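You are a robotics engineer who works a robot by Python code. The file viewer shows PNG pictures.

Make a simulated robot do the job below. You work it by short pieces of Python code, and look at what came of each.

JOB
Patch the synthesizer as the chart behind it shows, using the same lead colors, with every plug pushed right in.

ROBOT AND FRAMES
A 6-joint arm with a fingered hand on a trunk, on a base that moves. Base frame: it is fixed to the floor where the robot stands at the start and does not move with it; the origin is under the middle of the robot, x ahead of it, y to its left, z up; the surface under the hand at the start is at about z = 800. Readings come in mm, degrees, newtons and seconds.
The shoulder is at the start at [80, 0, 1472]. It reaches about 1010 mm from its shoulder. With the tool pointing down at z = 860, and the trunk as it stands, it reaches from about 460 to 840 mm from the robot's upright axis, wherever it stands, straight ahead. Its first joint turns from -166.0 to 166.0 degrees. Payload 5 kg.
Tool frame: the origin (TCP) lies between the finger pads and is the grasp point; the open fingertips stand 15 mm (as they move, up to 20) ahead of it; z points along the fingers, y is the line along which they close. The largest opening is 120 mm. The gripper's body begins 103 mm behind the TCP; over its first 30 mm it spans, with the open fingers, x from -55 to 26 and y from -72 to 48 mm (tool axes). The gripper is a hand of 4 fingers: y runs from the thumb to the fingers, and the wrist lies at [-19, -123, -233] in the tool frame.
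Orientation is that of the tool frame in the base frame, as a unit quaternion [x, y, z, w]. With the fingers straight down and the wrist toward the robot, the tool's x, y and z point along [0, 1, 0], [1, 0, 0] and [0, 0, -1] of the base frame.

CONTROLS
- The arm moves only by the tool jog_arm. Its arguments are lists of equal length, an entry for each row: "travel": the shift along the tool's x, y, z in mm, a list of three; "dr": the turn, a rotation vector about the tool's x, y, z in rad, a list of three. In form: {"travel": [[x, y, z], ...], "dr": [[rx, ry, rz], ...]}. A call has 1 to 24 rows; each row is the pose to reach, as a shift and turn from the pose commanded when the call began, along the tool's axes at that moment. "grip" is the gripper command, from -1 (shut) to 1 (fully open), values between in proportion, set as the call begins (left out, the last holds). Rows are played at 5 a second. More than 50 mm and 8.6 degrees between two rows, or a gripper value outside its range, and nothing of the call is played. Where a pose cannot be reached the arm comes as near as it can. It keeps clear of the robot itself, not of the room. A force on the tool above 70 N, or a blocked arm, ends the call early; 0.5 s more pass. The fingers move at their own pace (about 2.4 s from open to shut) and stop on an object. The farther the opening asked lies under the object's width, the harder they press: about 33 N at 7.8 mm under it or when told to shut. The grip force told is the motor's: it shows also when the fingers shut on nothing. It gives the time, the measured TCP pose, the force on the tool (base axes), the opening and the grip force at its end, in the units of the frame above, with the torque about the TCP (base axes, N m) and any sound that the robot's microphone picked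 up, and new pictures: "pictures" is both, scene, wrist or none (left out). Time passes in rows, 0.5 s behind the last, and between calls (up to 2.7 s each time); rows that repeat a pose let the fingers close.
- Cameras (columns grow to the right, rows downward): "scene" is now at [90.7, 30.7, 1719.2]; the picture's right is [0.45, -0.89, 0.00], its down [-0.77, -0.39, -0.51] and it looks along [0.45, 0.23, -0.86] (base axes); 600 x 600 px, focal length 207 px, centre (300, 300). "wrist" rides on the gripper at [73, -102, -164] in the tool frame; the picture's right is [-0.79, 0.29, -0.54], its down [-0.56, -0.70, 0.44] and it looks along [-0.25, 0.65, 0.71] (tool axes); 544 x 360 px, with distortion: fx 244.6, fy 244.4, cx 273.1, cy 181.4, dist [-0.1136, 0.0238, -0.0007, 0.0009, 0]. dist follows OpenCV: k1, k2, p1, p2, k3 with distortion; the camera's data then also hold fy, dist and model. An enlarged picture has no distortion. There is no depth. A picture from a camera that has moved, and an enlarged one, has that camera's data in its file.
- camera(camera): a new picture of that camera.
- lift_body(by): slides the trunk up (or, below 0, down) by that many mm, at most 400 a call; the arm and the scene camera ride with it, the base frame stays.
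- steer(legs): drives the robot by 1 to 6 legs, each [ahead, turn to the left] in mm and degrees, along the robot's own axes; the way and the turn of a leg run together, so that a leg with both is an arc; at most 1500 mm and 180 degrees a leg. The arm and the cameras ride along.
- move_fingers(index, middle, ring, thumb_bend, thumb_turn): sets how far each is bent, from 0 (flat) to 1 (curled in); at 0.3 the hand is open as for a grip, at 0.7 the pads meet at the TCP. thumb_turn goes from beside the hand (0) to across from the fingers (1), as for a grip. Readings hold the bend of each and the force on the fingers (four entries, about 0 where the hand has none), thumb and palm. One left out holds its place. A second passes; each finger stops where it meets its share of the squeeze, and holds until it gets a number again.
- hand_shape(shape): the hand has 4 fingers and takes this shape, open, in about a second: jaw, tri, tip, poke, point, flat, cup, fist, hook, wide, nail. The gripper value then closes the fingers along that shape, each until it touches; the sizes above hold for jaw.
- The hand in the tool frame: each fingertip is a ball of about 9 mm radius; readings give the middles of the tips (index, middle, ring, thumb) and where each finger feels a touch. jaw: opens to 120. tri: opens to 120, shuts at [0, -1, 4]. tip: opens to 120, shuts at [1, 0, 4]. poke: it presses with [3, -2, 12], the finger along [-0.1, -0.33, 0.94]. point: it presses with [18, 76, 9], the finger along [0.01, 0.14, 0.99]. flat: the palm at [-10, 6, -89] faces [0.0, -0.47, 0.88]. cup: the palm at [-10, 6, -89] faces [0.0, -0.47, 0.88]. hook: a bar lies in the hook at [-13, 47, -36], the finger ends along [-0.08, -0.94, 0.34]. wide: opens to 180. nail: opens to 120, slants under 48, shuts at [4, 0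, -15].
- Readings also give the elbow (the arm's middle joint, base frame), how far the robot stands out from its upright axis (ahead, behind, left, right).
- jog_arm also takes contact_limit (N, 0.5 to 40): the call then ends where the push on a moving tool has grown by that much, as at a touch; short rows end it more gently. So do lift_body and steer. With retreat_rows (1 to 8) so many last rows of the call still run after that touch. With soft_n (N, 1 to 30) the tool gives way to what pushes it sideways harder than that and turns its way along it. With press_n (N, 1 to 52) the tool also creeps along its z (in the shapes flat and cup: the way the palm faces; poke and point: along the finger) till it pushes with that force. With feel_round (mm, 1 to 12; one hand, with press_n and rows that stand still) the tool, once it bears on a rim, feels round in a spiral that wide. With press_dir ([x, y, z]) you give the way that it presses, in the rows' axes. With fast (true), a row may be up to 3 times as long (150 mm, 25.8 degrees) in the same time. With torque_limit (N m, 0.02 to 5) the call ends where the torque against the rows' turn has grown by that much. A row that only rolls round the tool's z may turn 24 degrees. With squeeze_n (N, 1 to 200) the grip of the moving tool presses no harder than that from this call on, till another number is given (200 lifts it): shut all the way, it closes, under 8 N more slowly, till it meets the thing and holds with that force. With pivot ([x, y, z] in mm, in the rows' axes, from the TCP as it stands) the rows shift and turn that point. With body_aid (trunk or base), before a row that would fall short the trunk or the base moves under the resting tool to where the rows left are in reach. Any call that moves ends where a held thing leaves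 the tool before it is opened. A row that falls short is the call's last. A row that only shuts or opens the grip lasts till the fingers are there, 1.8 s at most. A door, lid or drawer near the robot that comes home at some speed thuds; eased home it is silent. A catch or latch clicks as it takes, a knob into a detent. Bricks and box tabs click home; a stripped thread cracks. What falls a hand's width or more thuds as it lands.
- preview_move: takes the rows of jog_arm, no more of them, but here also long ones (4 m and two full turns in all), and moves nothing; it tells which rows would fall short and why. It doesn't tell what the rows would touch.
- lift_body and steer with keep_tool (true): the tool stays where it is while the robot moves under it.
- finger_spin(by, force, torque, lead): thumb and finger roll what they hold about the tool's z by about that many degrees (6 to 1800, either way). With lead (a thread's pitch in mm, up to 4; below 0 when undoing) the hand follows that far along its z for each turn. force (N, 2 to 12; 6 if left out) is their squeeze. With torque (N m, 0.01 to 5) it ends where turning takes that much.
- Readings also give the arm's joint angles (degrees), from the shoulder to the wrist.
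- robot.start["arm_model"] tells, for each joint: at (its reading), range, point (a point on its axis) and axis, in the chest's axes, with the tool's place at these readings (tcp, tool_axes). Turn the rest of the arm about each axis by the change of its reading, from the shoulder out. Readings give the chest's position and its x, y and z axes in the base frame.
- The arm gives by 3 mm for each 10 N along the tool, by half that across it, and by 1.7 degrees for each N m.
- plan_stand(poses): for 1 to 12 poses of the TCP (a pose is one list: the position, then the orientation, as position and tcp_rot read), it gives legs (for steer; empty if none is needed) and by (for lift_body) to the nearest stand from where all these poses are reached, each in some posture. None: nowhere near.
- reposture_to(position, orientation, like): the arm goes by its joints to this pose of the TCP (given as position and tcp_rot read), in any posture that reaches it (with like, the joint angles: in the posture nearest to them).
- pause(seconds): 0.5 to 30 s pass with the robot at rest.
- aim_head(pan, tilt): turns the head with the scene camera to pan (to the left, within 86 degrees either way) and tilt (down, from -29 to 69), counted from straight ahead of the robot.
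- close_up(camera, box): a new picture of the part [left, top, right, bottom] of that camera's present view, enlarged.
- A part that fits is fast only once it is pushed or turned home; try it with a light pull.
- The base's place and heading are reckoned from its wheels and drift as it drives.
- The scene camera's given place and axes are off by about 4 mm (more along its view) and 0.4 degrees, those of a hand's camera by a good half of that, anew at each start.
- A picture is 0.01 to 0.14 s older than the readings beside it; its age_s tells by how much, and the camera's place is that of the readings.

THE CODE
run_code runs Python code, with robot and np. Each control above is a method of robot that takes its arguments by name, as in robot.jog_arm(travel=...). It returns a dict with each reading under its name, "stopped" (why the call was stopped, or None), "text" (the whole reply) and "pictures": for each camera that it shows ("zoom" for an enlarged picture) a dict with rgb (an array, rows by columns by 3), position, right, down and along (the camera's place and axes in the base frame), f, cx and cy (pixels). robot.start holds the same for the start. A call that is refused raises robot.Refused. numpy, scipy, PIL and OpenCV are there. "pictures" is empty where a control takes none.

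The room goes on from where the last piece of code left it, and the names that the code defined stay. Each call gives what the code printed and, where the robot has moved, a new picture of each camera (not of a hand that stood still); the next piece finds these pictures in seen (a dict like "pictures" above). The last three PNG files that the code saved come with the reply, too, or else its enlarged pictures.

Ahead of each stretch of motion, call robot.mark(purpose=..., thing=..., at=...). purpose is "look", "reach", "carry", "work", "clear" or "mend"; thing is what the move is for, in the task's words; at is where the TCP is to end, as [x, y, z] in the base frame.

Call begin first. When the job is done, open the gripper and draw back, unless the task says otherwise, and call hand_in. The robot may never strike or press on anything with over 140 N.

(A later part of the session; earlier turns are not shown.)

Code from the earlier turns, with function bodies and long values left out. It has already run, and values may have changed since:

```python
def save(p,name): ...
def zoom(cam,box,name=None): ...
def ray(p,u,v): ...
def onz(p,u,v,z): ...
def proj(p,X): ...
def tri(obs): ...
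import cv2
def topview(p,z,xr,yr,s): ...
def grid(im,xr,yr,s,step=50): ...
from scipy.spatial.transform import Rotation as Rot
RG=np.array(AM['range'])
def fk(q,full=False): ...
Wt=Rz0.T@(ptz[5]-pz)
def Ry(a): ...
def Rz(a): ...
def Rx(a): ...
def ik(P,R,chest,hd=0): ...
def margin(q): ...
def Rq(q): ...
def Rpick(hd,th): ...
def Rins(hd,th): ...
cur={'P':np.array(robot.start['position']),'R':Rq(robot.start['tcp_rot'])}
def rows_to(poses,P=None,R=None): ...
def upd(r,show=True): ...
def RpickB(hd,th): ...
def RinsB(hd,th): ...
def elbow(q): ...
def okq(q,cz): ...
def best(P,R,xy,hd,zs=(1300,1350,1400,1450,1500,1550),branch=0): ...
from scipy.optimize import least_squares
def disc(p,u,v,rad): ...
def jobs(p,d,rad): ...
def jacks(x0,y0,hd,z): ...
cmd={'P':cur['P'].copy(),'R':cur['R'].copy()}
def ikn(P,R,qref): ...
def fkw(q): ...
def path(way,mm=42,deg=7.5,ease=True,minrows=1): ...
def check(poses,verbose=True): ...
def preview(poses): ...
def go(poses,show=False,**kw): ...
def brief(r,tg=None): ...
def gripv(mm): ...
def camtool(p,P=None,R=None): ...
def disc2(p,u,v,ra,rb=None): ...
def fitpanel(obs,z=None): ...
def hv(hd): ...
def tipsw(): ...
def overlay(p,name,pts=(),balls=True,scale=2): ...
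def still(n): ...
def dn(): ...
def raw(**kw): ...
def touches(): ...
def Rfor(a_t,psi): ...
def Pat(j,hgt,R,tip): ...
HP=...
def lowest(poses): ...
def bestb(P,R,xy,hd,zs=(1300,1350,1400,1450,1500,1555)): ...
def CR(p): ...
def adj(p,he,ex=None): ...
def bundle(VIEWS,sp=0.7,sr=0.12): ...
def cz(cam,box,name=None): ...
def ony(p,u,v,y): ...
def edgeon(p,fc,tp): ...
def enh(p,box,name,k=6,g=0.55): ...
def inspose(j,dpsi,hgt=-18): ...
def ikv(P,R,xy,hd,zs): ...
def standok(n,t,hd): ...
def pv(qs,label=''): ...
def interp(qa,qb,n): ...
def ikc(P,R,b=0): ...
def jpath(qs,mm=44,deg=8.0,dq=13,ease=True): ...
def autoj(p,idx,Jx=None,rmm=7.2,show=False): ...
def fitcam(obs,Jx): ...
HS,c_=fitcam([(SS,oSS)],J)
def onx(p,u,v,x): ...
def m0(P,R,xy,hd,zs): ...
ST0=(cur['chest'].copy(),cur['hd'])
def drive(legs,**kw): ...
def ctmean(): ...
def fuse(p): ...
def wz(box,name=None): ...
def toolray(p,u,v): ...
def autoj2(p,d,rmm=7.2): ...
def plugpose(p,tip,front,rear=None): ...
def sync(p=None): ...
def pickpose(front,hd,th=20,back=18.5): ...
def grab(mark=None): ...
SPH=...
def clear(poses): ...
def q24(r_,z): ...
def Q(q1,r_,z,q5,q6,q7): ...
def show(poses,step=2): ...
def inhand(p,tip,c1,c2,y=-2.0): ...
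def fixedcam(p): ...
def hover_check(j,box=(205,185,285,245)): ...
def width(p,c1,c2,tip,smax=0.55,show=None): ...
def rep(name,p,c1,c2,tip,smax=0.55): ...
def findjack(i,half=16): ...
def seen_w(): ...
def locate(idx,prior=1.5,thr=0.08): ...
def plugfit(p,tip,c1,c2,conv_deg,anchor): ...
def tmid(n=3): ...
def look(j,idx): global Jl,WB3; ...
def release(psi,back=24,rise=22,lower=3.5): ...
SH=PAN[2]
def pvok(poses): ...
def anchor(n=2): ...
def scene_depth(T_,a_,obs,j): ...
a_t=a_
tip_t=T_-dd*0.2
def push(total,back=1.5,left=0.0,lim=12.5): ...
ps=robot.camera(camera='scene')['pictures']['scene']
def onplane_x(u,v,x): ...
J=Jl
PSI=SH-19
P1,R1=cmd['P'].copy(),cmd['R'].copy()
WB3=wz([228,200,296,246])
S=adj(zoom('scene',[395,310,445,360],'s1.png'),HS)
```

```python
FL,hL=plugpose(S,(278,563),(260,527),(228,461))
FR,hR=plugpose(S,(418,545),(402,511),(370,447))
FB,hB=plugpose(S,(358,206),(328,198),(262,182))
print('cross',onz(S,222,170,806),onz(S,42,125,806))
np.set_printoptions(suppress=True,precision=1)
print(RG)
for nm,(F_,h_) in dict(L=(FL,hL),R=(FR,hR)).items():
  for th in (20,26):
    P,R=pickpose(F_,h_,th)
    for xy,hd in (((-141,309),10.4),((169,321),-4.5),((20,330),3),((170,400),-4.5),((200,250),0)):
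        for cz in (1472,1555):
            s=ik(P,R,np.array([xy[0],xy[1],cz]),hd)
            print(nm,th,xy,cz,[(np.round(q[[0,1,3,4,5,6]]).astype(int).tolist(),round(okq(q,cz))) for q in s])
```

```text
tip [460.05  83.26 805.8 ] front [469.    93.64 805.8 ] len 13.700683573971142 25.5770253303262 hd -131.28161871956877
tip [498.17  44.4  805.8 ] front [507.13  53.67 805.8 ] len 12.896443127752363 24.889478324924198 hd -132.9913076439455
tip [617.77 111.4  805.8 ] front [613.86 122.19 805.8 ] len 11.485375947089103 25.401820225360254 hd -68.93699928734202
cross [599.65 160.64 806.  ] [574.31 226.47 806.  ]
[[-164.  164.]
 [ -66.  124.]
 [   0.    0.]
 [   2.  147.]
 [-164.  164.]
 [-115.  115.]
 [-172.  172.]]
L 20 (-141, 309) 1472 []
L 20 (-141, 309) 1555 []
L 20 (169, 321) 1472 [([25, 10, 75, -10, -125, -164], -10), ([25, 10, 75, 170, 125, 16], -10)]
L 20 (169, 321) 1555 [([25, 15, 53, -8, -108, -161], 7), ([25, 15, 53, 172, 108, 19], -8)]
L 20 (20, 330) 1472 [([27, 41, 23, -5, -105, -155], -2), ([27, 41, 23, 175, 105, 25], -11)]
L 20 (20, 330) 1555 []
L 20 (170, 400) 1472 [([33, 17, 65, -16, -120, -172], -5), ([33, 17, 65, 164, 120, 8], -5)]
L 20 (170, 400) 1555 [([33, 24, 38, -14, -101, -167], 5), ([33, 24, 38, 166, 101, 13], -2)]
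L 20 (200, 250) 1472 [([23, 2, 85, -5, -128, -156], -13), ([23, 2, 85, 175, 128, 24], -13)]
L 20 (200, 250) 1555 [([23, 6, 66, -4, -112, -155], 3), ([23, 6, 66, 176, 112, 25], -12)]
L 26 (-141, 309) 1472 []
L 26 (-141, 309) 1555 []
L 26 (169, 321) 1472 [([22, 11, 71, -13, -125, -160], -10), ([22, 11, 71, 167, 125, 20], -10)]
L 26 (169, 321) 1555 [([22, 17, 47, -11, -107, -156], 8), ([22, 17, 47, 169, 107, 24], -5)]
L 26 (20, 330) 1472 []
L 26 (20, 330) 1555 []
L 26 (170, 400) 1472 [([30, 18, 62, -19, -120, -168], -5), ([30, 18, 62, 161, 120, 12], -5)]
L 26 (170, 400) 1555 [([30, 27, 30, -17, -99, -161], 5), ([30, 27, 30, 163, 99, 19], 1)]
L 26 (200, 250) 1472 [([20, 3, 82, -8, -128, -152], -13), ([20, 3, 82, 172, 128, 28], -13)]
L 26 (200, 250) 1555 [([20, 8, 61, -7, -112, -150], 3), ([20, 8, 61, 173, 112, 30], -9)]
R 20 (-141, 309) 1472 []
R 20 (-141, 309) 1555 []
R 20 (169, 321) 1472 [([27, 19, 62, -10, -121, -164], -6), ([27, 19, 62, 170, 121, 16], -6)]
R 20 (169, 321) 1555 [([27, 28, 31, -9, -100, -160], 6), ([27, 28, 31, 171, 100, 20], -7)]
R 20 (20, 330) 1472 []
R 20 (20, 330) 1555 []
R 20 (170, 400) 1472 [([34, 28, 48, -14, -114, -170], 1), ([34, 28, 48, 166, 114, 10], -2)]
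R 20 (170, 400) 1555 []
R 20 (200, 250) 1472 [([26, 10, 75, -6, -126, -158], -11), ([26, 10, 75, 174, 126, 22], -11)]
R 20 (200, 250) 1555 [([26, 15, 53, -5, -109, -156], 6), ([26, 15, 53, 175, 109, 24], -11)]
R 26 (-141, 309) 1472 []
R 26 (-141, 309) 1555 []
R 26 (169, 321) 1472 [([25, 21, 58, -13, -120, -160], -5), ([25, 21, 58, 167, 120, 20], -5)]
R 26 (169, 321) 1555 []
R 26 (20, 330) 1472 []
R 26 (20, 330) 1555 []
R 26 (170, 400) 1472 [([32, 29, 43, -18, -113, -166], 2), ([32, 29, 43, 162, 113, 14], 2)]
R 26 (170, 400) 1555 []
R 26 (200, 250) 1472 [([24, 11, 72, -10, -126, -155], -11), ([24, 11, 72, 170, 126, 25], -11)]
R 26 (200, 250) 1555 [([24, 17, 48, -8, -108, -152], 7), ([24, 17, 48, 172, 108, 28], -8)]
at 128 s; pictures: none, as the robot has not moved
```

```python
print(a_t,tip_t)
xy,hd=(172,324),-4.6
tasks={'L':pickpose(FL,hL,20),'L22':pickpose(FL,hL,23),'red2':pickpose((660,260),-50),'red2b':pickpose((620,260),-55),'blue':pickpose(FB,hB),'y2':pickpose((700,270),-47),
 'i3':inspose(3,-10),'i0':inspose(0,-10),'i5':inspose(5,-8),'i6':inspose(6,10),'i1':inspose(1,20),'h3':inspose(3,-10,60),'h6':inspose(6,10,60),'h1':inspose(1,20,60)}
for nm,(P,R) in tasks.items():
    print(nm,end=' ')
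    for cz in (1472,1510,1540,1555):
        s=ik(P,R,np.array([xy[0],xy[1],cz]),hd)
        print((np.round(s[0][[0,1,3,4,5,6]]).astype(int).tolist(),round(okq(s[0],cz))) if s else None,end=' ')
    print()
```

```text
[1.  0.1 0.3] [34.2  0.8  2.8]
L ([25, 10, 75, -10, -125, -164], -10) ([25, 11, 66, -9, -118, -163], -3) ([25, 14, 58, -9, -112, -162], 3) ([25, 15, 53, -9, -108, -161], 7) 
L22 ([24, 10, 73, -12, -125, -162], -10) ([24, 12, 64, -11, -118, -161], -3) ([24, 14, 55, -10, -111, -159], 4) ([24, 16, 50, -10, -108, -159], 7) 
red2 ([-19, 10, 75, -33, -111, 156], 4) ([-19, 11, 66, -32, -105, 160], 10) ([-19, 13, 58, -31, -99, 164], 8) ([-19, 15, 53, -31, -96, 165], 7) 
red2b ([-19, 6, 80, -31, -114, 161], 1) ([-19, 7, 71, -29, -108, 165], 7) ([-19, 9, 64, -28, -103, 168], 4) ([-19, 10, 59, -28, -100, 169], 3) 
blue ([1, 9, 76, -33, -110, 155], 5) ([1, 11, 67, -32, -104, 159], 11) ([1, 13, 59, -31, -99, 163], 9) ([1, 14, 54, -31, -96, 164], 8) 
y2 ([-19, 15, 68, -34, -108, 155], 7) ([-19, 17, 58, -32, -101, 159], 13) ([-19, 20, 48, -32, -95, 163], 9) ([-19, 22, 42, -32, -92, 165], 7) 
i3 ([-113, -15, 93, -79, -62, 13], 23) ([-113, -13, 84, -83, -61, 20], 22) ([-113, -11, 77, -86, -60, 26], 21) ([-113, -9, 73, -87, -60, 29], 20) 
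i0 ([-113, 0, 79, -79, -61, 12], 15) ([-113, 2, 70, -83, -60, 20], 14) ([-113, 5, 61, -86, -60, 27], 12) ([-113, 6, 56, -88, -60, 31], 12) 
i5 ([-113, -24, 99, -81, -59, 15], 28) ([-113, -22, 91, -85, -58, 23], 27) ([-113, -20, 84, -88, -58, 28], 26) ([-113, -19, 80, -89, -58, 32], 25) 
i6 ([-89, -37, 105, -107, -19, 30], 19) ([-89, -34, 97, -121, -21, 45], 17) ([-89, -32, 90, -130, -24, 55], 17) ([-89, -30, 86, -134, -25, 59], 17) 
i1 ([-96, -18, 95, -79, -16, 0], 20) ([-96, -16, 87, -101, -16, 23], 20) ([-96, -13, 79, -117, -18, 40], 19) ([-96, -12, 75, -124, -19, 47], 19) 
h3 ([-113, -17, 108, -73, -65, -1], 25) ([-113, -16, 101, -76, -63, 5], 24) ([-113, -15, 95, -78, -62, 11], 23) ([-113, -14, 92, -79, -62, 14], 23) 
h6 ([-89, -41, 120, -74, -19, -4], 24) ([-89, -39, 113, -91, -18, 13], 22) ([-89, -38, 107, -103, -19, 26], 19) ([-89, -37, 104, -109, -19, 33], 18) 
h1 ([-96, -20, 110, -46, -22, -35], 20) ([-96, -19, 103, -59, -19, -21], 20) ([-96, -18, 97, -73, -17, -6], 20) ([-96, -17, 94, -82, -16, 3], 20)
at 128 s; pictures: none, as the robot has not moved
```

```python
def release(psi,back=24,rise=22,lower=3.0,op=15):
    P1=cmd['P']-[0,0,lower]; R1=cmd['R'].copy(); hh=hv(psi)
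    return go([(P1,R1)]*3+[(P1-hh*back*0.4+[0,0,2],R1),(P1-hh*back*0.85+[0,0,rise*0.45],R1),(P1-hh*back+[0,0,rise],R1)],grip=gripv(op))
robot.mark(purpose='clear',thing='green plug in ENV OUT',at=(cmd['P']-hv(PSI)*30+[0,0,100]).tolist())
r=release(PSI,back=30,rise=20)
r=upd(robot.lift_body(by=80),False); brief(r); sync(); print(cur['chest'])
S=adj(zoom('scene',[285,270,365,350],'s1.png'),HS)
```

```text
clock: 129.6; position: [393.4, 545.0, 892.0]; force: [-0.1, 0.6, -0.2]; wrist_torque: [-0.02, 0.05, -0.01]; opening: 15.4; gripper_force: 0.0; finger forces: [0.0, 0.0, 0.0, 0.0, 0.1, 0.1]; fingertips: [[4.4, 16.7, -13.8], [-12.1, -4.1, -56.0], [-33.0, -9.1, -66.0], [3.2, -17.8, -15.6]]; joint angles: [-14.7, -15.7, 0.0, 97.4, 58.5, -12.8, -143.4]; joints allow a turn about the tool's z of: [0.0, 0.0]
  err [-0.2 -0.5 -1. ] [-0.2  0.3  0.1] chest z 1471.4
clock: 131.1; position: [393.5, 546.4, 972.4]; force: [0.0, 0.2, 0.4]; wrist_torque: [0.02, 0.0, 0.02]; opening: 15.3; gripper_force: 0.0; finger forces: [0.0, 0.0, 0.0, 0.1, 0.0, 0.1]; fingertips: [[4.4, 16.7, -13.8], [-12.1, -4.1, -56.0], [-33.3, -8.7, -64.7], [3.2, -17.8, -15.6]]; joint angles: [-14.7, -15.6, 0.0, 97.3, 58.8, -12.8, -143.8]
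[-140.3  307.9 1551.7]
at 131 s; pictures: scene, wrist, s1.png
```

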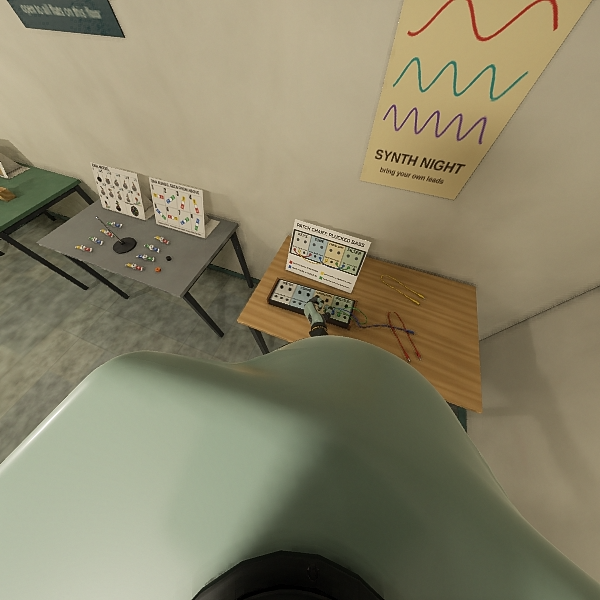

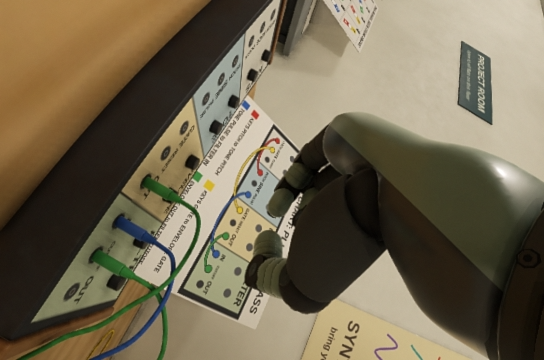

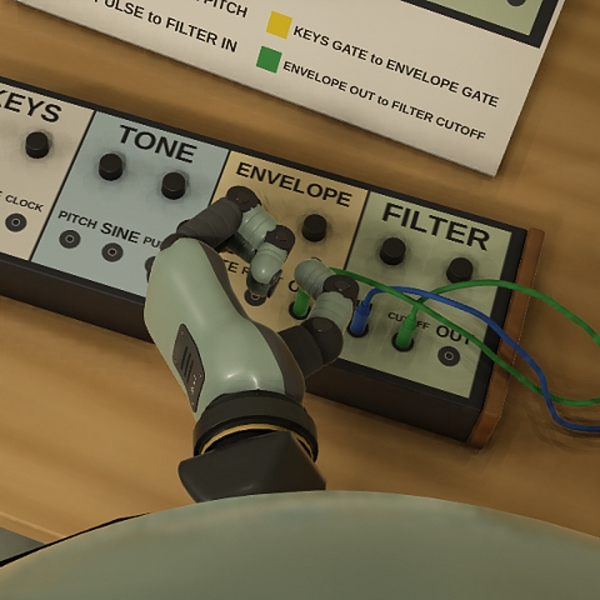

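```python
Pg,Rg=pickpose(FL,hL,20)
ch_deep=np.array([172,322,1551.7]); 
qpre=ik(Pg+[0,0,55],Rg,ch_deep,-4.6)[0]; print(qpre)
for dz in (30,45,55,70): print(dz,ik(Pg+[0,0,dz],Rg,ch_deep,-4.6)[0])
qpre=ik(Pg+[0,0,42],Rg,ch_deep,-4.6)[0]
qm=np.array([2,-4,0,88,25,-62,-150])
ps=jpath([qm,qpre]); show(ps,2); lowest(ps); clear(ps); print(len(ps)); pvok(ps)
```

```text
[  24.8   10.6    0.    69.5   -9.5 -120.5 -163.1]
30 [  24.8   12.     0.    63.2   -9.1 -115.6 -162.2]
45 [  24.8   11.1    0.    67.1   -9.4 -118.6 -162.8]
55 [  24.8   10.6    0.    69.5   -9.5 -120.5 -163.1]
70 [  24.8   10.     0.    72.9   -9.8 -123.3 -163.7]
Traceback (most recent call last):
  File "code130", line 7, in <module>
    ps=jpath([qm,qpre]); show(ps,2); lowest(ps); clear(ps); print(len(ps)); pvok(ps)
                         ~~~~^^^^^^
  File "code70", line 24, in show
    if i%step==0 or i==len(poses)-1: print(i,np.round(P),np.round(q[[0,1,3,4,5,6]]),'m',round(okq(q,cur['chest'][2])),'plug hd %.0f dip %.0f'%(np.degrees(np.arctan2(a[1],a[0])),-np.degrees(np.arcsin(a[2]))),'y hd %.0f'%np.degrees(np.arctan2(R[1,1],R[0,1])))
                                                                  ~^^^^^^^^^^^^^^^
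TypeError: 'NoneType' object is not subscriptable
at 131 s; pictures: none, as the robot has not moved
```

```python
print(fkw(cur['q']),cur['P'],cur['R'])
```

```text
(array([-844.2,  468.7, 1046.3]), array([[ 0.9, -0.2,  0.3],
       [-0.3, -0. ,  1. ],
       [-0.2, -1. , -0.1]])) [393.5 546.4 972.4] [[-0.3  0.   1. ]
 [-0.   1.  -0. ]
 [-1.  -0.1 -0.3]]
at 131 s; pictures: none, as the robot has not moved
```

```python
am=robot.start['arm_model']; print({k:v for k,v in am.items() if k in('tcp','tool_axes')} if isinstance(am,dict) else am)
_P0=np.array(am['tcp'],float); _A=np.array(am['tool_axes'],float)
for cand in (_A,_A.T):
    P0=_P0; R0=Rot.from_matrix(cand).as_matrix(); a_,b_=fkw(cur['q']); print(a_-cur['P'],np.degrees(Rot.from_matrix(b_.T@cur['R']).magnitude()))
```

```text
{'tcp': [530.6, 270.1, -328.9], 'tool_axes': [[0.0, 1.0, 0.0005], [1.0, 0.0, -0.0001], [-0.0001, 0.0005, -1.0]]}
[-0.5 -0.3 -0.3] 0.07401318408894443
[-0.5 -0.3 -0.3] 0.043029695000773575
at 131 s; pictures: none, as the robot has not moved
```

```python
def fkat(q,ch,hd_):
    P_,R_=fk(q); Rc=Rz(hd_); return Rc@P_+ch,Rc@R_
def hoverq(Pg,Rg,dz,q6,ch,hd_):
    """joint posture with the TCP dz over the grasp, the wrist pitch eased to q6"""
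    qg=ik(Pg,Rg,ch,hd_)[0]
    def f_(x):
        q=np.array([x[0],x[1],0,x[2],qg[4],q6,qg[6]]); return fkat(q,ch,hd_)[0]-(Pg+[0,0,dz])
    x=least_squares(f_,qg[[0,1,3]]).x; return np.array([x[0],x[1],0,x[2],qg[4],q6,qg[6]])
qpre=hoverq(Pg,Rg,48,-110,ch_deep,-4.6); Ph,Rh=fkat(qpre,ch_deep,-4.6); print(qpre,Ph,np.degrees(Rot.from_matrix(Rh@Rg.T).as_rotvec()))
qm=np.array([2,-4,0,88,25,-62,-150])
ps=jpath([qm,qpre]); show(ps,2); lowest(ps); clear(ps); print(len(ps)); pvok(ps)
```

```text
[  24.8   -0.7    0.    87.8   -8.7 -110.  -161.1] [479.3 106.6 843.3] [ -8.6 -15.3  -0.2]
0 [397. 550. 964.] [ -14.  -14.   96.   56.  -16. -144.] m 6 plug hd -98 dip 88 y hd 91
2 [406. 548. 923.] [  -9.  -10.   93.   46.  -31. -145.] m 11 plug hd -102 dip 75 y hd 101
4 [407. 518. 882.] [  -5.   -7.   90.   37.  -45. -147.] m 16 plug hd -104 dip 62 y hd 112
6 [396. 462. 848.] [   1.   -4.   88.   27.  -59. -149.] m 20 plug hd -105 dip 49 y hd 124
8 [370. 389. 827.] [   6.   -3.   88.   17.  -73. -152.] m 20 plug hd -108 dip 36 y hd 137
10 [334. 315. 820.] [  12.   -2.   88.    9.  -85. -155.] m 17 plug hd -111 dip 24 y hd 146
12 [287. 248. 824.] [  18.   -1.   88.    1.  -96. -157.] m 15 plug hd -115 dip 13 y hd 152
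14 [229. 191. 838.] [  23.   -1.   88.   -7. -107. -160.] m 8 plug hd -119 dip 3 y hd 153
15 [212. 180. 843.] [  25.   -1.   88.   -9. -110. -161.] m 5 plug hd -120 dip 1 y hd 153
cam [249. 416. 948.]; camc [257. 411. 928.]; wrist [ 218.  423. 1060.]; knuck [277. 428. 865.]; thenar [333. 338. 918.]; ring [311. 332. 846.]; 
clearance chart 216 synth -1 table 10
16
every row is in reach
at 131 s; pictures: scene, wrist
```

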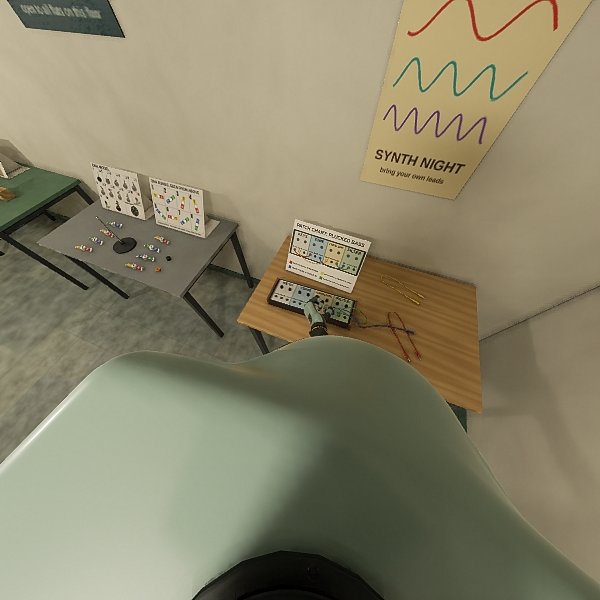

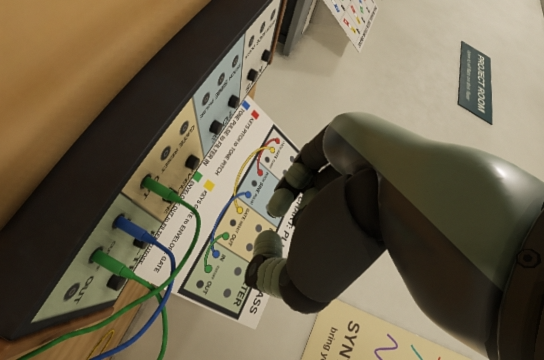

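```python
qpre=hoverq(Pg,Rg,55,-110,ch_deep,-4.6); Ph,Rh=fkat(qpre,ch_deep,-4.6); print(qpre,Ph)
print(cur['P']+cur['R']@Wt)
qm=Q(3,300,1135,28,-55,-150)
ps=jpath([qm,qpre]); show(ps,2); lowest(ps); clear(ps); print(len(ps)); pvok(ps)
```

```text
[  24.8   -1.9    0.    90.5   -8.7 -110.  -161.1] [479.3 106.6 850.3]
[ 172.8  432.5 1062.3]
0 [399. 545. 982.] [ -13.  -15.   99.   55.  -17. -144.] m -1 plug hd -60 dip 87 y hd 91
2 [413. 521. 993.] [  -6.  -14.  104.   44.  -33. -146.] m 6 plug hd -77 dip 74 y hd 98
4 [417. 475. 974.] [  -0.  -12.  106.   33.  -48. -149.] m 8 plug hd -87 dip 61 y hd 105
6 [406. 414. 941.] [   6.  -10.  106.   24.  -61. -151.] m 11 plug hd -95 dip 48 y hd 116
8 [380. 347. 906.] [  11.   -9.  104.   15.  -74. -154.] m 14 plug hd -103 dip 36 y hd 130
10 [339. 283. 876.] [  15.   -7.  101.    7.  -86. -156.] m 16 plug hd -110 dip 24 y hd 143
12 [286. 229. 857.] [  20.   -4.   97.   -0.  -97. -158.] m 14 plug hd -115 dip 14 y hd 150
14 [227. 188. 850.] [  24.   -2.   92.   -7. -107. -161.] m 8 plug hd -119 dip 4 y hd 153
15 [212. 180. 850.] [  25.   -2.   91.   -9. -110. -161.] m 5 plug hd -120 dip 2 y hd 153
cam [223. 437. 965.]; camc [232. 435. 945.]; wrist [ 180.  427. 1073.]; knuck [217. 273. 918.]; thenar [236. 167. 958.]; ring [223. 234. 865.]; 
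clearance chart 256 synth 69 table 42
16
every row is in reach
at 131 s; pictures: scene, wrist
```

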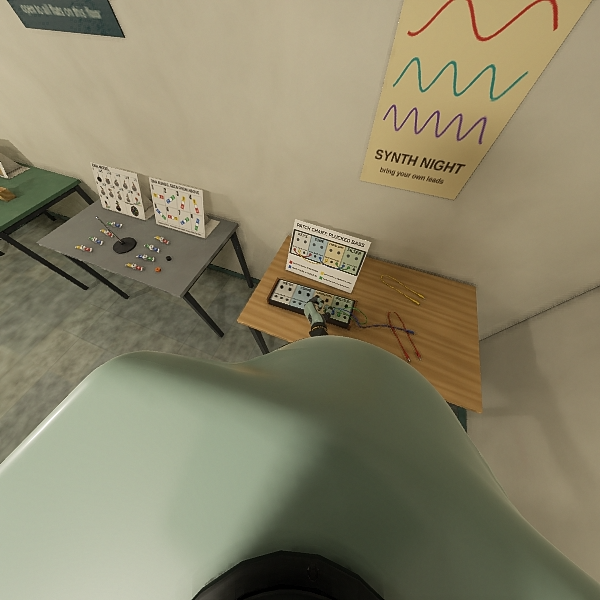

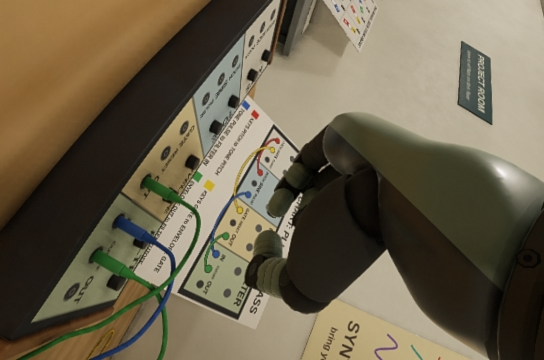

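```python
robot.mark(purpose='reach',thing='red lead, first plug',at=Pg.tolist())
r=go(ps,grip=gripv(21))
if not r['stopped']:
    r=drive([[320,-15]])
    WZ=wz([200,170,330,285],'w1.png')
```

```text
clock: 134.8; position: [213.9, 177.6, 852.1]; force: [0.1, 0.4, -0.6]; wrist_torque: [0.02, 0.02, -0.02]; opening: 20.5; gripper_force: 0.1; finger forces: [0.1, 0.0, 0.0, 0.0, 0.1, 0.1]; fingertips: [[3.5, 19.9, -14.3], [-12.1, -4.1, -56.0], [-33.3, -8.7, -64.7], [2.6, -21.1, -16.2]]; joint angles: [24.8, -2.0, 0.0, 91.1, -8.8, -110.1, -161.4]; joints allow a turn about the tool's z of: [100.0, -10.0]
  err [ 1.5 -2.   1.8] [-0.1 -0.3  0.4] chest z 1551.7
clock: 137.5; position: [485.7, 109.1, 851.6]; force: [-0.2, 1.0, 0.1]; wrist_torque: [0.04, 0.02, -0.03]; opening: 20.5; gripper_force: 0.1; finger forces: [0.0, 0.1, 0.1, 0.0, 0.0, 0.0]; fingertips: [[3.5, 19.9, -14.3], [-12.1, -4.1, -56.0], [-33.3, -8.7, -64.7], [2.6, -21.1, -16.2]]; joint angles: [24.7, -2.0, 0.0, 91.0, -8.8, -110.0, -161.3]
chest [ 176.8  324.4 1552.7] -4.640402638391349 n,l 255.60479999999998 266.72439999999995 [474.0, 296.0, 338.0, 338.0]
at 137 s; pictures: scene, wrist, w1.png
```

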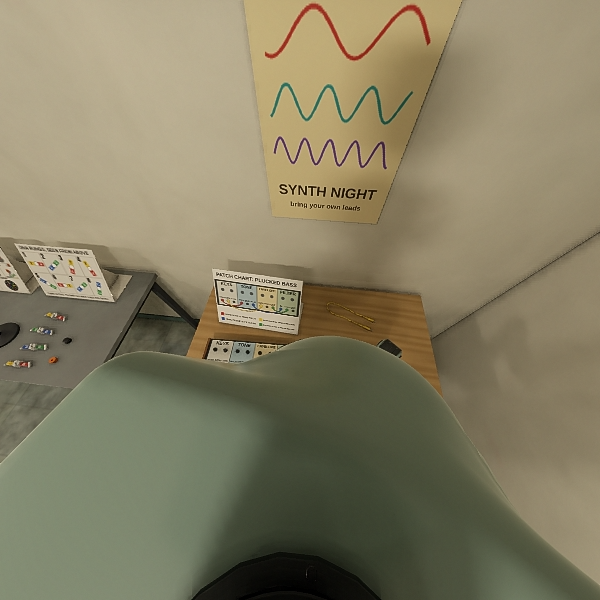

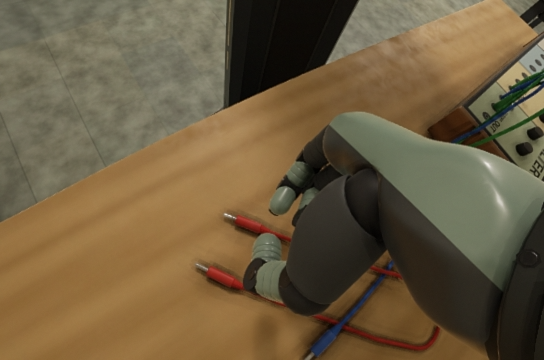

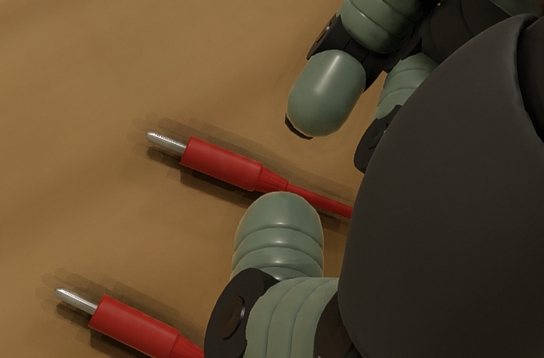

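```python
WZ=wz([215,195,305,255]); enh(WZ,[0,0,544,358],'e1.png',2,0.7); print(WZ['rgb'].shape)
```

```text
(358, 544, 3)
at 137 s; pictures: e1.png
```

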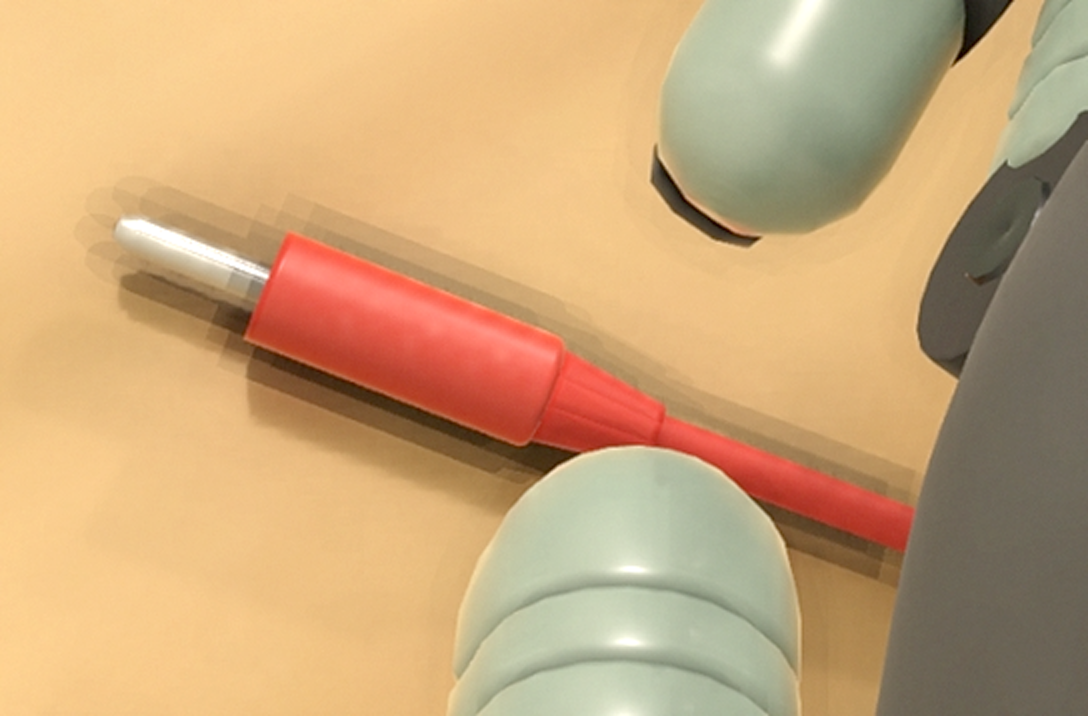

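```python
np.set_printoptions(precision=2)
F_,h_=plugpose(WZ,(113/2,228/2),(268/2,287/2),(547/2,391/2)); print(F_-FL)
sync(WZ)
Pg,Rg=pickpose(F_,h_,20); print(Pg,ikn(Pg,Rg,cur['q']))
Rm=Rot.from_matrix([Rg,cmd['R']]).mean([0.75,0.25]).as_matrix()
ps=path([(Pg+[0,0,26],Rm),(Pg+[0,0,13],Rg),(Pg+[0,0,4],Rg)],mm=14,deg=5)
check(ps); pvok(ps)
```

```text
tip [450.68  81.87 805.8 ] front [459.42  92.82 805.8 ] len 14.00949705186159 25.43976876249786 hd -128.34777370217498
[-9.58 -0.83  0.  ]
[469.08 106.33 795.32] [  25.07   11.73    0.     57.9   -10.99 -109.58 -164.53]
[481. 109. 848.] [  25.   -1.   88.   -9. -111. -162.] m 4 dq 3
[474. 107. 839.] [  25.    1.   83.  -10. -112. -163.] m 3 dq 5
[470. 107. 829.] [  25.    4.   77.  -11. -113. -164.] m 2 dq 6
[469. 106. 818.] [  25.    7.   69.  -11. -113. -165.] m 2 dq 8
[469. 106. 806.] [  25.   11.   61.  -11. -112. -165.] m 3 dq 8
[469. 106. 799.] [  25.   11.   59.  -11. -110. -165.] m 5 dq 2
every row is in reach
at 137 s; pictures: scene, wrist
```

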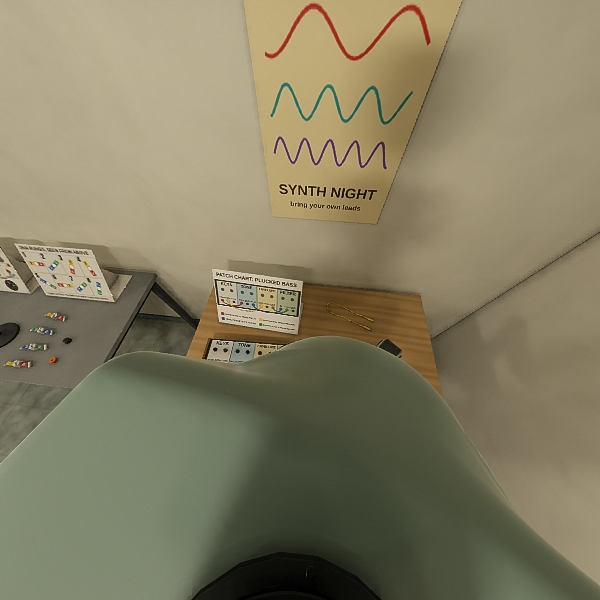

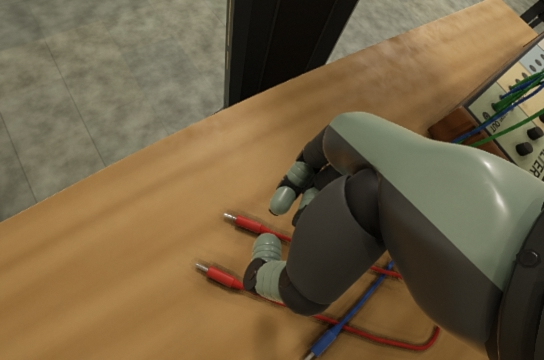

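```python
S_back=S
r=go(ps,contact_limit=4)
WZ2=wz([215,195,305,255]); enh(WZ2,[0,0,544,358],'e1.png',2,0.7)
S=adj(zoom('scene',[200,300,300,400],'s1.png'),HS)
```

```text
clock: 140.3; position: [467.6, 106.2, 800.3]; force: [0.5, 0.6, -0.7]; wrist_torque: [-0.01, 0.02, 0.01]; opening: 20.5; gripper_force: 0.0; finger forces: [0.0, 0.0, 0.1, 0.0, 0.0, 0.1]; fingertips: [[3.5, 19.9, -14.3], [-12.1, -4.1, -56.0], [-33.3, -8.7, -64.7], [2.6, -21.1, -16.2]]; joint angles: [25.1, 11.1, 0.0, 59.9, -11.4, -110.7, -164.7]; joints allow a turn about the tool's z of: [130.0, -10.0]
  err [-1.48 -0.13  0.98] [-0.33  0.06  0.05] chest z 1551.0
at 140 s; pictures: scene, wrist, e1.png, s1.png
```

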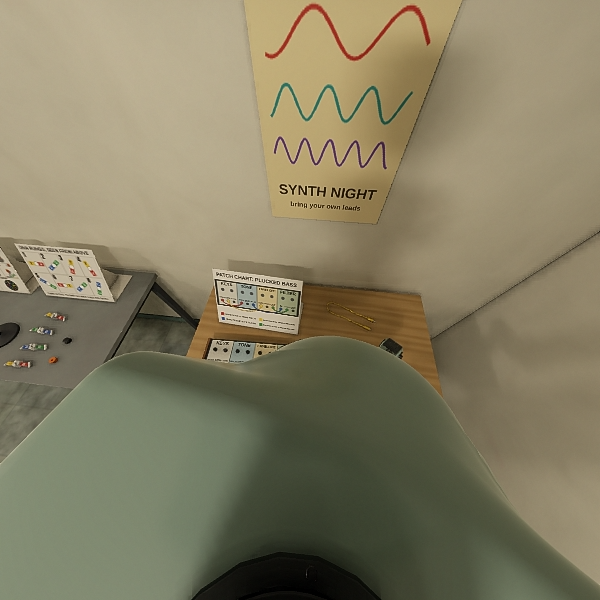

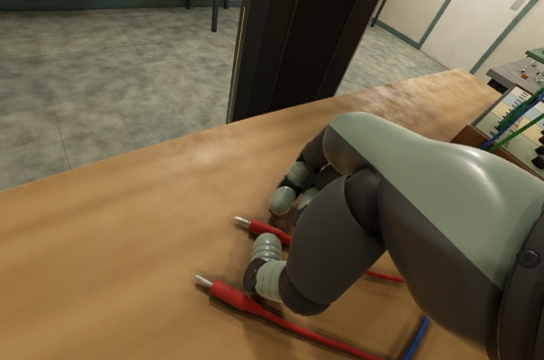

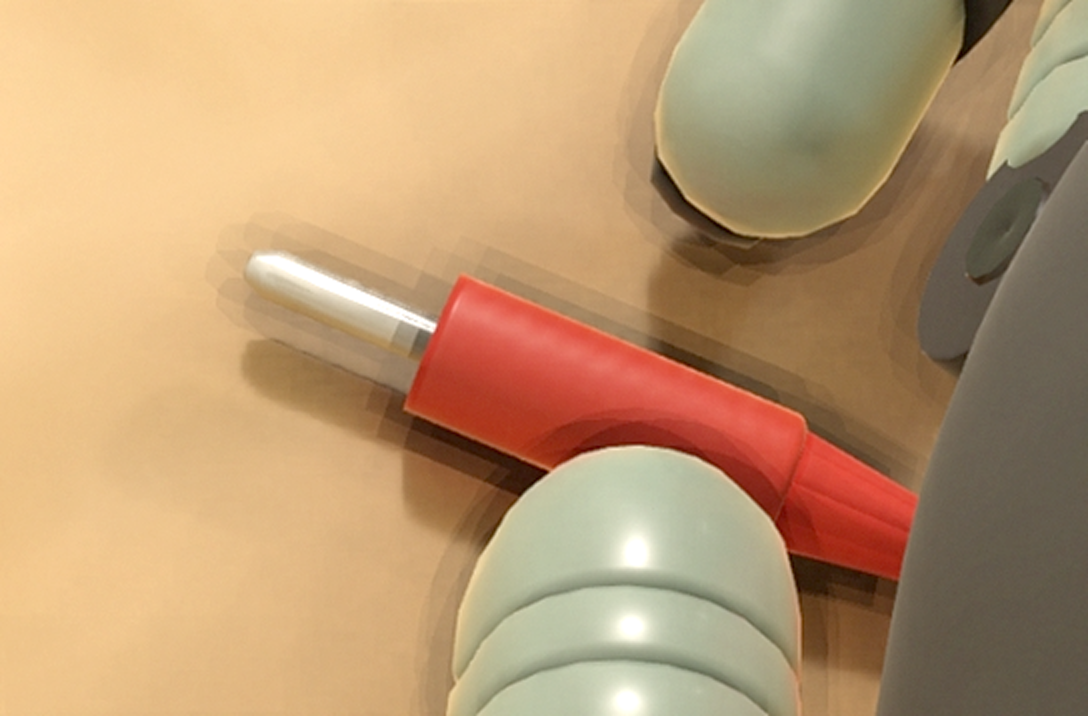

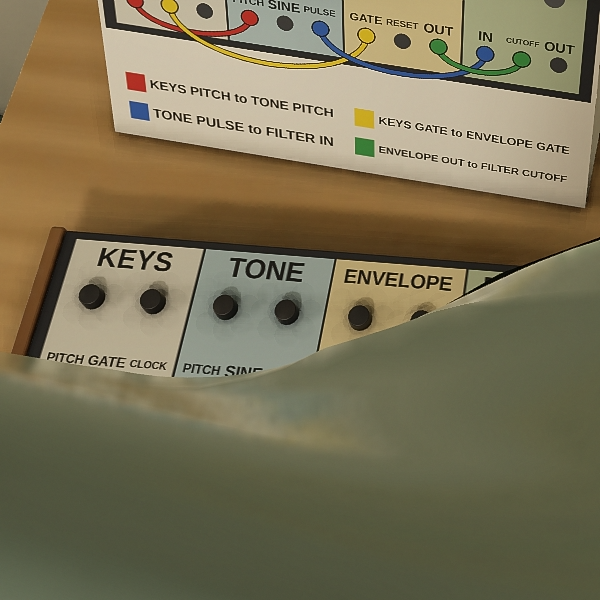

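```python
F2,h2=plugpose(WZ2,(246/2,265/2),(433/2,343/2),(783/2,482/2))
Pg2,Rg2=pickpose(F2,h2,20); d=Pg2-WZ2['TP']; print('to go',d,'along',d@hv(h2),'across',d@hv(h2+90))
A=[onz(S_back,*p,854.1) for p in ((95,112),(229,151),(370,191))]+[onz(S_back,*p,868) for p in ((37,144),(110,165),(173,184))]
B=[onz(S,*p,854.1) for p in ((205,249),(335,259),(467,269))]+[onz(S,*p,868) for p in ((152,301),(225,307),(286,312))]
print(np.array(A));print(np.array(B)-np.array(A))
ob=autoj(S_back,[2,3,4,11],show=True)
for i,c in ob.items(): print(i,onz(S_back,*c,854.1)-J[i])
```

```text
tip [449.75  81.21 805.8 ] front [458.44  91.9  805.8 ] len 13.772489693689115 25.5216439111187 hd -128.40052984662344
to go [ 0.64 -0.38 -4.57] along -0.10112979363079617 across 0.7390420588390407
[[458.6  758.74 854.1 ]
 [490.83 659.68 854.1 ]
 [524.45 559.1  854.1 ]
 [403.32 768.89 868.  ]
 [421.08 716.02 868.  ]
 [435.58 670.63 868.  ]]
[[-4.63  0.52  0.  ]
 [-4.9   0.13  0.  ]
 [-6.22  0.61  0.  ]
 [-3.24 -0.03  0.  ]
 [-3.81 -1.28  0.  ]
 [-4.01 -0.91 -0.  ]]
2 [ 15.9  222.61] [ 0.46 -0.18] [0.85 1.  ] True
3 [ 69.87 239.23] [ 0.54 -0.47] [0.86 0.98] True
4 [112.46 252.4 ] [ 0.59 -0.65] [0.87 0.99] True
11 [449.01 356.17] [ 1.13 -2.28] [0.88 1.01] True
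2 [ 0.   -0.49  0.65]
3 [ 0.22 -0.36  0.64]
4 [ 0.34 -0.28  0.64]
11 [1.58 0.19 0.6 ]
at 140 s; pictures: none, as the robot has not moved
```

```python
J=jacks(J[0,0]-3.4,J[0,1]-0.4,SH-0.25,854.1); SH=SH-0.25; print(J[[0,3,5,8]])
r=grab(); print(cur['r']['touch'])
WB3=wz([228,200,296,246]); enh(WB3,[0,0,544,358],'e1.png',2,0.7)
```

```text
[[326.   806.12 854.1 ]
 [357.86 706.07 854.1 ]
 [377.27 645.09 854.1 ]
 [409.13 545.03 854.1 ]]
clock: 141.5; position: [468.3, 105.7, 795.5]; force: [0.6, 0.1, -0.5]; mean force: [0.13, -0.06, -0.28]; wrist_torque: [0.02, -0.02, -0.02]; opening: 20.5; gripper_force: 0.1; finger forces: [0.0, 0.1, 0.1, 0.0, 0.1, 0.1]; fingertips: [[3.5, 19.9, -14.3], [-12.1, -4.1, -56.0], [-33.3, -8.7, -64.7], [2.6, -21.1, -16.2]]; joint angles: [25.1, 11.5, 0.0, 58.6, -11.3, -109.8, -164.5]; joints allow a turn about the tool's z of: [130.0, -10.0]
clock: 142.2; position: [467.5, 106.0, 794.0]; force: [0.4, -0.2, 3.5]; mean force: [0.04, 0.08, 1.28]; wrist_torque: [0.02, -0.03, -0.01]; opening: 21.2; gripper_force: 0.0; finger forces: [1.3, 0.0, 0.0, 0.1, 2.0, 0.1]; fingertips: [[3.5, 19.9, -14.3], [-12.1, -4.1, -56.0], [-33.3, -8.7, -64.7], [2.8, -20.8, -17.4]]; touch: [[-2.1, 13.5, -7.6], -, -, [-2.2, -12.5, -6.9]]; joint angles: [25.1, 11.6, 0.0, 58.1, -11.3, -109.4, -164.4]; joints allow a turn about the tool's z of: [130.0, -10.0]
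touch [array([459.75, 117.99, 800.36]), None, None, array([480.06, 101.76, 799.74])]
clock: 143.7; position: [468.0, 105.3, 793.5]; force: [0.0, -0.3, 2.0]; mean force: [0.61, -0.25, 2.32]; wrist_torque: [-0.02, 0.02, 0.03]; opening: 4.9; gripper_force: 7.1; finger forces: [5.1, 0.0, 0.0, 0.1, 6.2, 0.1]; fingertips: [[4.2, 9.2, -14.4], [-12.1, -4.3, -60.0], [-33.4, -7.4, -68.9], [2.7, -14.5, -17.8]]; touch: [[4.1, 1.9, -12.4], -, -, [2.0, -7.4, -12.1]]; joint angles: [25.2, 11.8, 0.0, 57.7, -11.1, -109.5, -164.7]; joints allow a turn about the tool's z of: [130.0, -10.0]
touch [array([466.77, 106.78, 806.56]), None, None, array([475.22, 102.47, 805.54])]
[[4.1, 1.9, -12.4], None, None, [2.0, -7.4, -12.1]]
at 144 s; pictures: scene, wrist, e1.png
```

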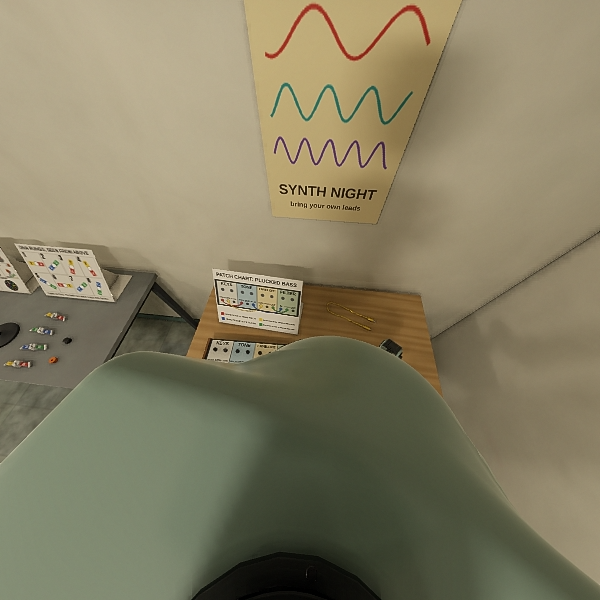

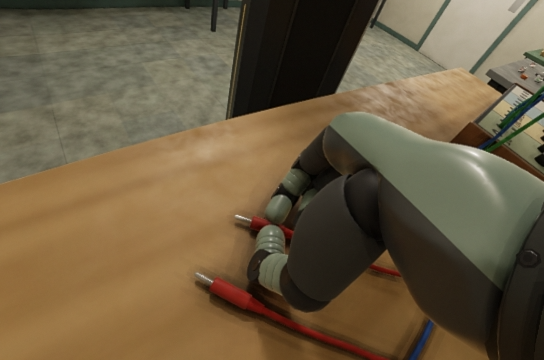

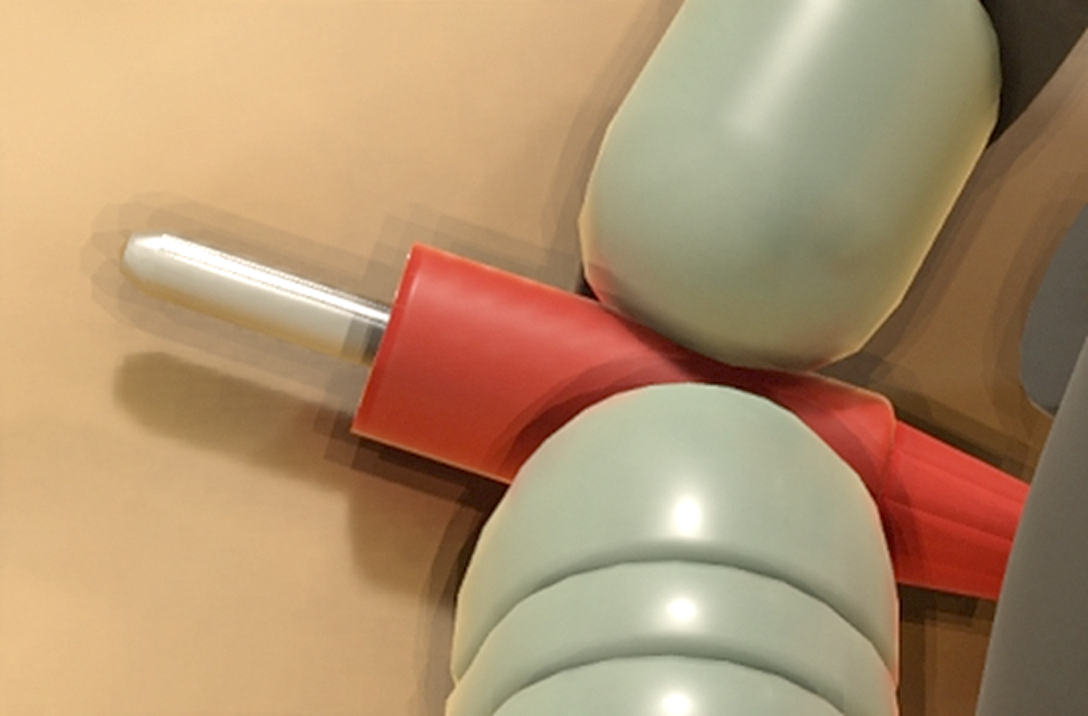

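```python
def qat(Pt,q5,q6,q7,x0=None):
    def f_(x): return fkw(np.array([x[0],x[1],0,x[2],q5,q6,q7]))[0]-np.array(Pt,float)
    v=np.array(Pt)-cur['chest']-80*hv(cur['hd'])
    x0=[-(np.degrees(np.arctan2(v[1],v[0]))-cur['hd'])-15,5,85] if x0 is None else x0
    s=least_squares(f_,x0); 
    if s.cost>0.5: print('no reach',Pt,s.fun)
    x=s.x; return np.array([x[0],x[1],0,x[2],q5,q6,q7])
def show2(poses,step=2,tail=None):
    q=cur['q'].copy()
    for i,(P_,R_) in enumerate(poses):
        q=ikn(P_,R_,q); a=R_@a_t
        if i%step==0 or i==len(poses)-1: print(i,np.round(P_),np.round(q[[0,1,3,4,5,6]]),'m',round(okq(q,cur['chest'][2])),'plug hd %.0f dip %.0f'%(np.degrees(np.arctan2(a[1],a[0])),-np.degrees(np.arcsin(a[2]))),'g',np.round(-R_[2],2),'W',np.round(P_+R_@Wt))
a_t=np.array([0.955,0.06,0.29]); a_t/=np.linalg.norm(a_t); tip_t=np.array([34.,-1,-2])
PSI=SH-10; Ri=Rfor(a_t,PSI); los=hv(PSI+33); lft=hv(PSI+123)
qh=ik(Pat(3,22,Ri,tip_t),Ri,cur['chest'],cur['hd'])[0]; print(qh)
W=[qat((470,109,825),-11,-109,-164),qat((520,150,930),-14,-107,-150),qat((620,210,1090),-25,-105,-100),qat((715,280,1240),-40,-105,-50),qat((680,390,1240),-55,-98,-15),qat((540,540,1120),-66,-82,3),qat((410,670,985),-76,-68,12),qh]
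for w in W: print(np.round(w))
ps=jpath(W); show2(ps); clear(ps[3:]); print(len(ps))
```

```text
[-113.83  -12.21    0.     83.91  -82.01  -60.99   20.17]
[  24.   -0.    0.   83.  -11. -109. -164.]
[   9.  -11.    0.  113.  -14. -107. -150.]
[ -11.   -6.    0.  131.  -25. -105. -100.]
[ -22.   12.    0.  134.  -40. -105.  -50.]
[-42.   5.   0. 138. -55. -98. -15.]
[-83. -19.   0. 130. -66. -82.   3.]
[-110.  -18.    0.  102.  -76.  -68.   12.]
[-114.  -12.    0.   84.  -82.  -61.   20.]
0 [466. 107. 797.] [  25.    9.   64.  -11. -109. -165.] m 6 plug hd -132 dip -2 g [-0.33  0.05  0.94] W [ 613.  113. 1016.]
2 [475. 112. 840.] [  23.   -3.   89.  -11. -109. -163.] m 6 plug hd -131 dip 0 g [-0.29  0.31  0.91] W [ 570.  153. 1083.]
4 [505. 143. 908.] [  12.  -11.  109.  -13. -107. -154.] m 8 plug hd -129 dip 0 g [-0.27  0.55  0.79] W [ 547.  228. 1154.]
6 [553. 161. 974.] [   4.  -11.  119.  -16. -106. -141.] m 9 plug hd -133 dip 4 g [-0.18  0.74  0.65] W [ 548.  274. 1213.]
8 [ 586.  179. 1027.] [  -3.   -9.  125.  -19. -106. -125.] m 9 plug hd -141 dip 11 g [-0.02  0.84  0.54] W [ 550.  307. 1256.]
10 [ 609.  198. 1069.] [  -8.   -7.  129.  -23. -105. -110.] m 10 plug hd -150 dip 21 g [0.17 0.87 0.47] W [ 551.  334. 1288.]
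12 [ 628.  216. 1103.] [ -12.   -5.  131.  -26. -105.  -95.] m 10 plug hd -160 dip 32 g [0.36 0.82 0.44] W [ 555.  357. 1314.]
14 [ 661.  231. 1145.] [ -15.    1.  132.  -30. -105.  -82.] m 10 plug hd -170 dip 44 g [0.54 0.71 0.46] W [ 570.  373. 1348.]
16 [ 693.  247. 1190.] [ -17.    7.  133.  -33. -105.  -70.] m 10 plug hd 175 dip 56 g [0.68 0.54 0.5 ] W [ 584.  388. 1385.]
18 [ 713.  266. 1229.] [ -19.   11.  134.  -37. -105.  -58.] m 10 plug hd 150 dip 65 g [0.76 0.34 0.56] W [ 589.  405. 1416.]
20 [ 710.  298. 1243.] [ -25.   12.  135.  -43. -104.  -42.] m 11 plug hd 112 dip 66 g [0.75 0.13 0.65] W [ 574.  434. 1424.]
22 [ 692.  355. 1244.] [ -36.    8.  137.  -51. -101.  -22.] m 10 plug hd 80 dip 60 g [ 0.7  -0.11  0.71] W [ 530.  481. 1410.]
24 [ 656.  427. 1218.] [-50.  -0. 137. -58. -95. -10.] m 10 plug hd 78 dip 57 g [ 0.68 -0.22  0.7 ] W [ 463.  530. 1367.]
26 [ 603.  471. 1165.] [-64. -11. 135. -61. -90.  -4.] m 12 plug hd 89 dip 63 g [ 0.76 -0.18  0.63] W [ 392.  545. 1305.]
28 [ 555.  513. 1126.] [-77. -18. 132. -65. -84.   1.] m 14 plug hd 100 dip 69 g [ 0.82 -0.15  0.55] W [ 326.  544. 1253.]
30 [ 514.  584. 1106.] [-90. -19. 126. -68. -79.   5.] m 18 plug hd 104 dip 71 g [ 0.85 -0.17  0.5 ] W [ 276.  558. 1216.]
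32 [ 464.  637. 1059.] [-100.  -19.  116.  -72.  -74.    8.] m 21 plug hd 112 dip 77 g [ 0.9  -0.12  0.42] W [ 231.  565. 1160.]
34 [415. 668. 995.] [-109.  -18.  104.  -75.  -69.   11.] m 24 plug hd 119 dip 85 g [ 0.94 -0.02  0.34] W [ 195.  557. 1090.]
36 [377. 699. 925.] [-113.  -14.   88.  -81.  -63.   18.] m 23 plug hd 109 dip 90 g [0.96 0.05 0.29] W [ 173.  559. 1018.]
37 [369. 710. 908.] [-114.  -12.   84.  -82.  -61.   20.] m 22 plug hd 2 dip 90 g [0.96 0.06 0.29] W [ 170.  565. 1001.]
clearance chart 208 synth 18 table 59
38
at 144 s; pictures: none, as the robot has not moved
```

```python
src=np.array([(453,557),(518,548),(490,395),(431,377),(345,355),(500,224),(526,190),(106,166)],float)
dst=np.array([(460,83),(498,44),(618,111),(600,161),(574,226),(796,168),(851,162),(619,505)],float)
H_,_=cv2.findHomography(src,dst); tf=lambda p: cv2.perspectiveTransform(np.array([p],float),H_)[0]
print(tf(src)-dst)
print('green',tf([(200,320),(180,337),(195,295),(165,265),(130,245)]))
print('blue',tf([(165,357),(220,353),(280,346)]))
print('red loop',tf([(340,270),(322,290)]),'yellow',tf([(300,60),(280,80),(330,130),(400,165),(465,205)]))
print('synth',tf([(143,207),(95,375)]))
print('red len',np.linalg.norm(np.diff(tf([(453,557),(425,502),(375,420),(345,355),(325,300),(325,277),(345,270),(370,281),(400,322),(431,377),(492,490),(518,548)]),axis=0),axis=1).sum())
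```

```text
[[-0.84  0.09]
 [ 1.42  0.33]
 [-1.31  0.12]
 [ 0.93 -2.47]
 [-0.6   1.73]
 [ 0.38  0.14]
 [-0.2   0.27]
 [ 0.22 -0.21]]
green [[523.3  347.79]
 [496.36 354.01]
 [543.73 363.85]
 [554.78 401.78]
 [553.36 439.25]]
blue [[470.07 355.1 ]
 [504.75 317.65]
 [545.05 277.91]]
red loop [[652.96 268.31]
 [622.45 272.54]] yellow [[867.49 410.36]
 [829.18 415.14]
 [800.48 345.55]
 [803.03 271.75]
 [796.79 202.83]]
synth [[599.31 450.87]
 [415.09 396.17]]
red len 565.7454065459261
at 144 s; pictures: none, as the robot has not moved
```

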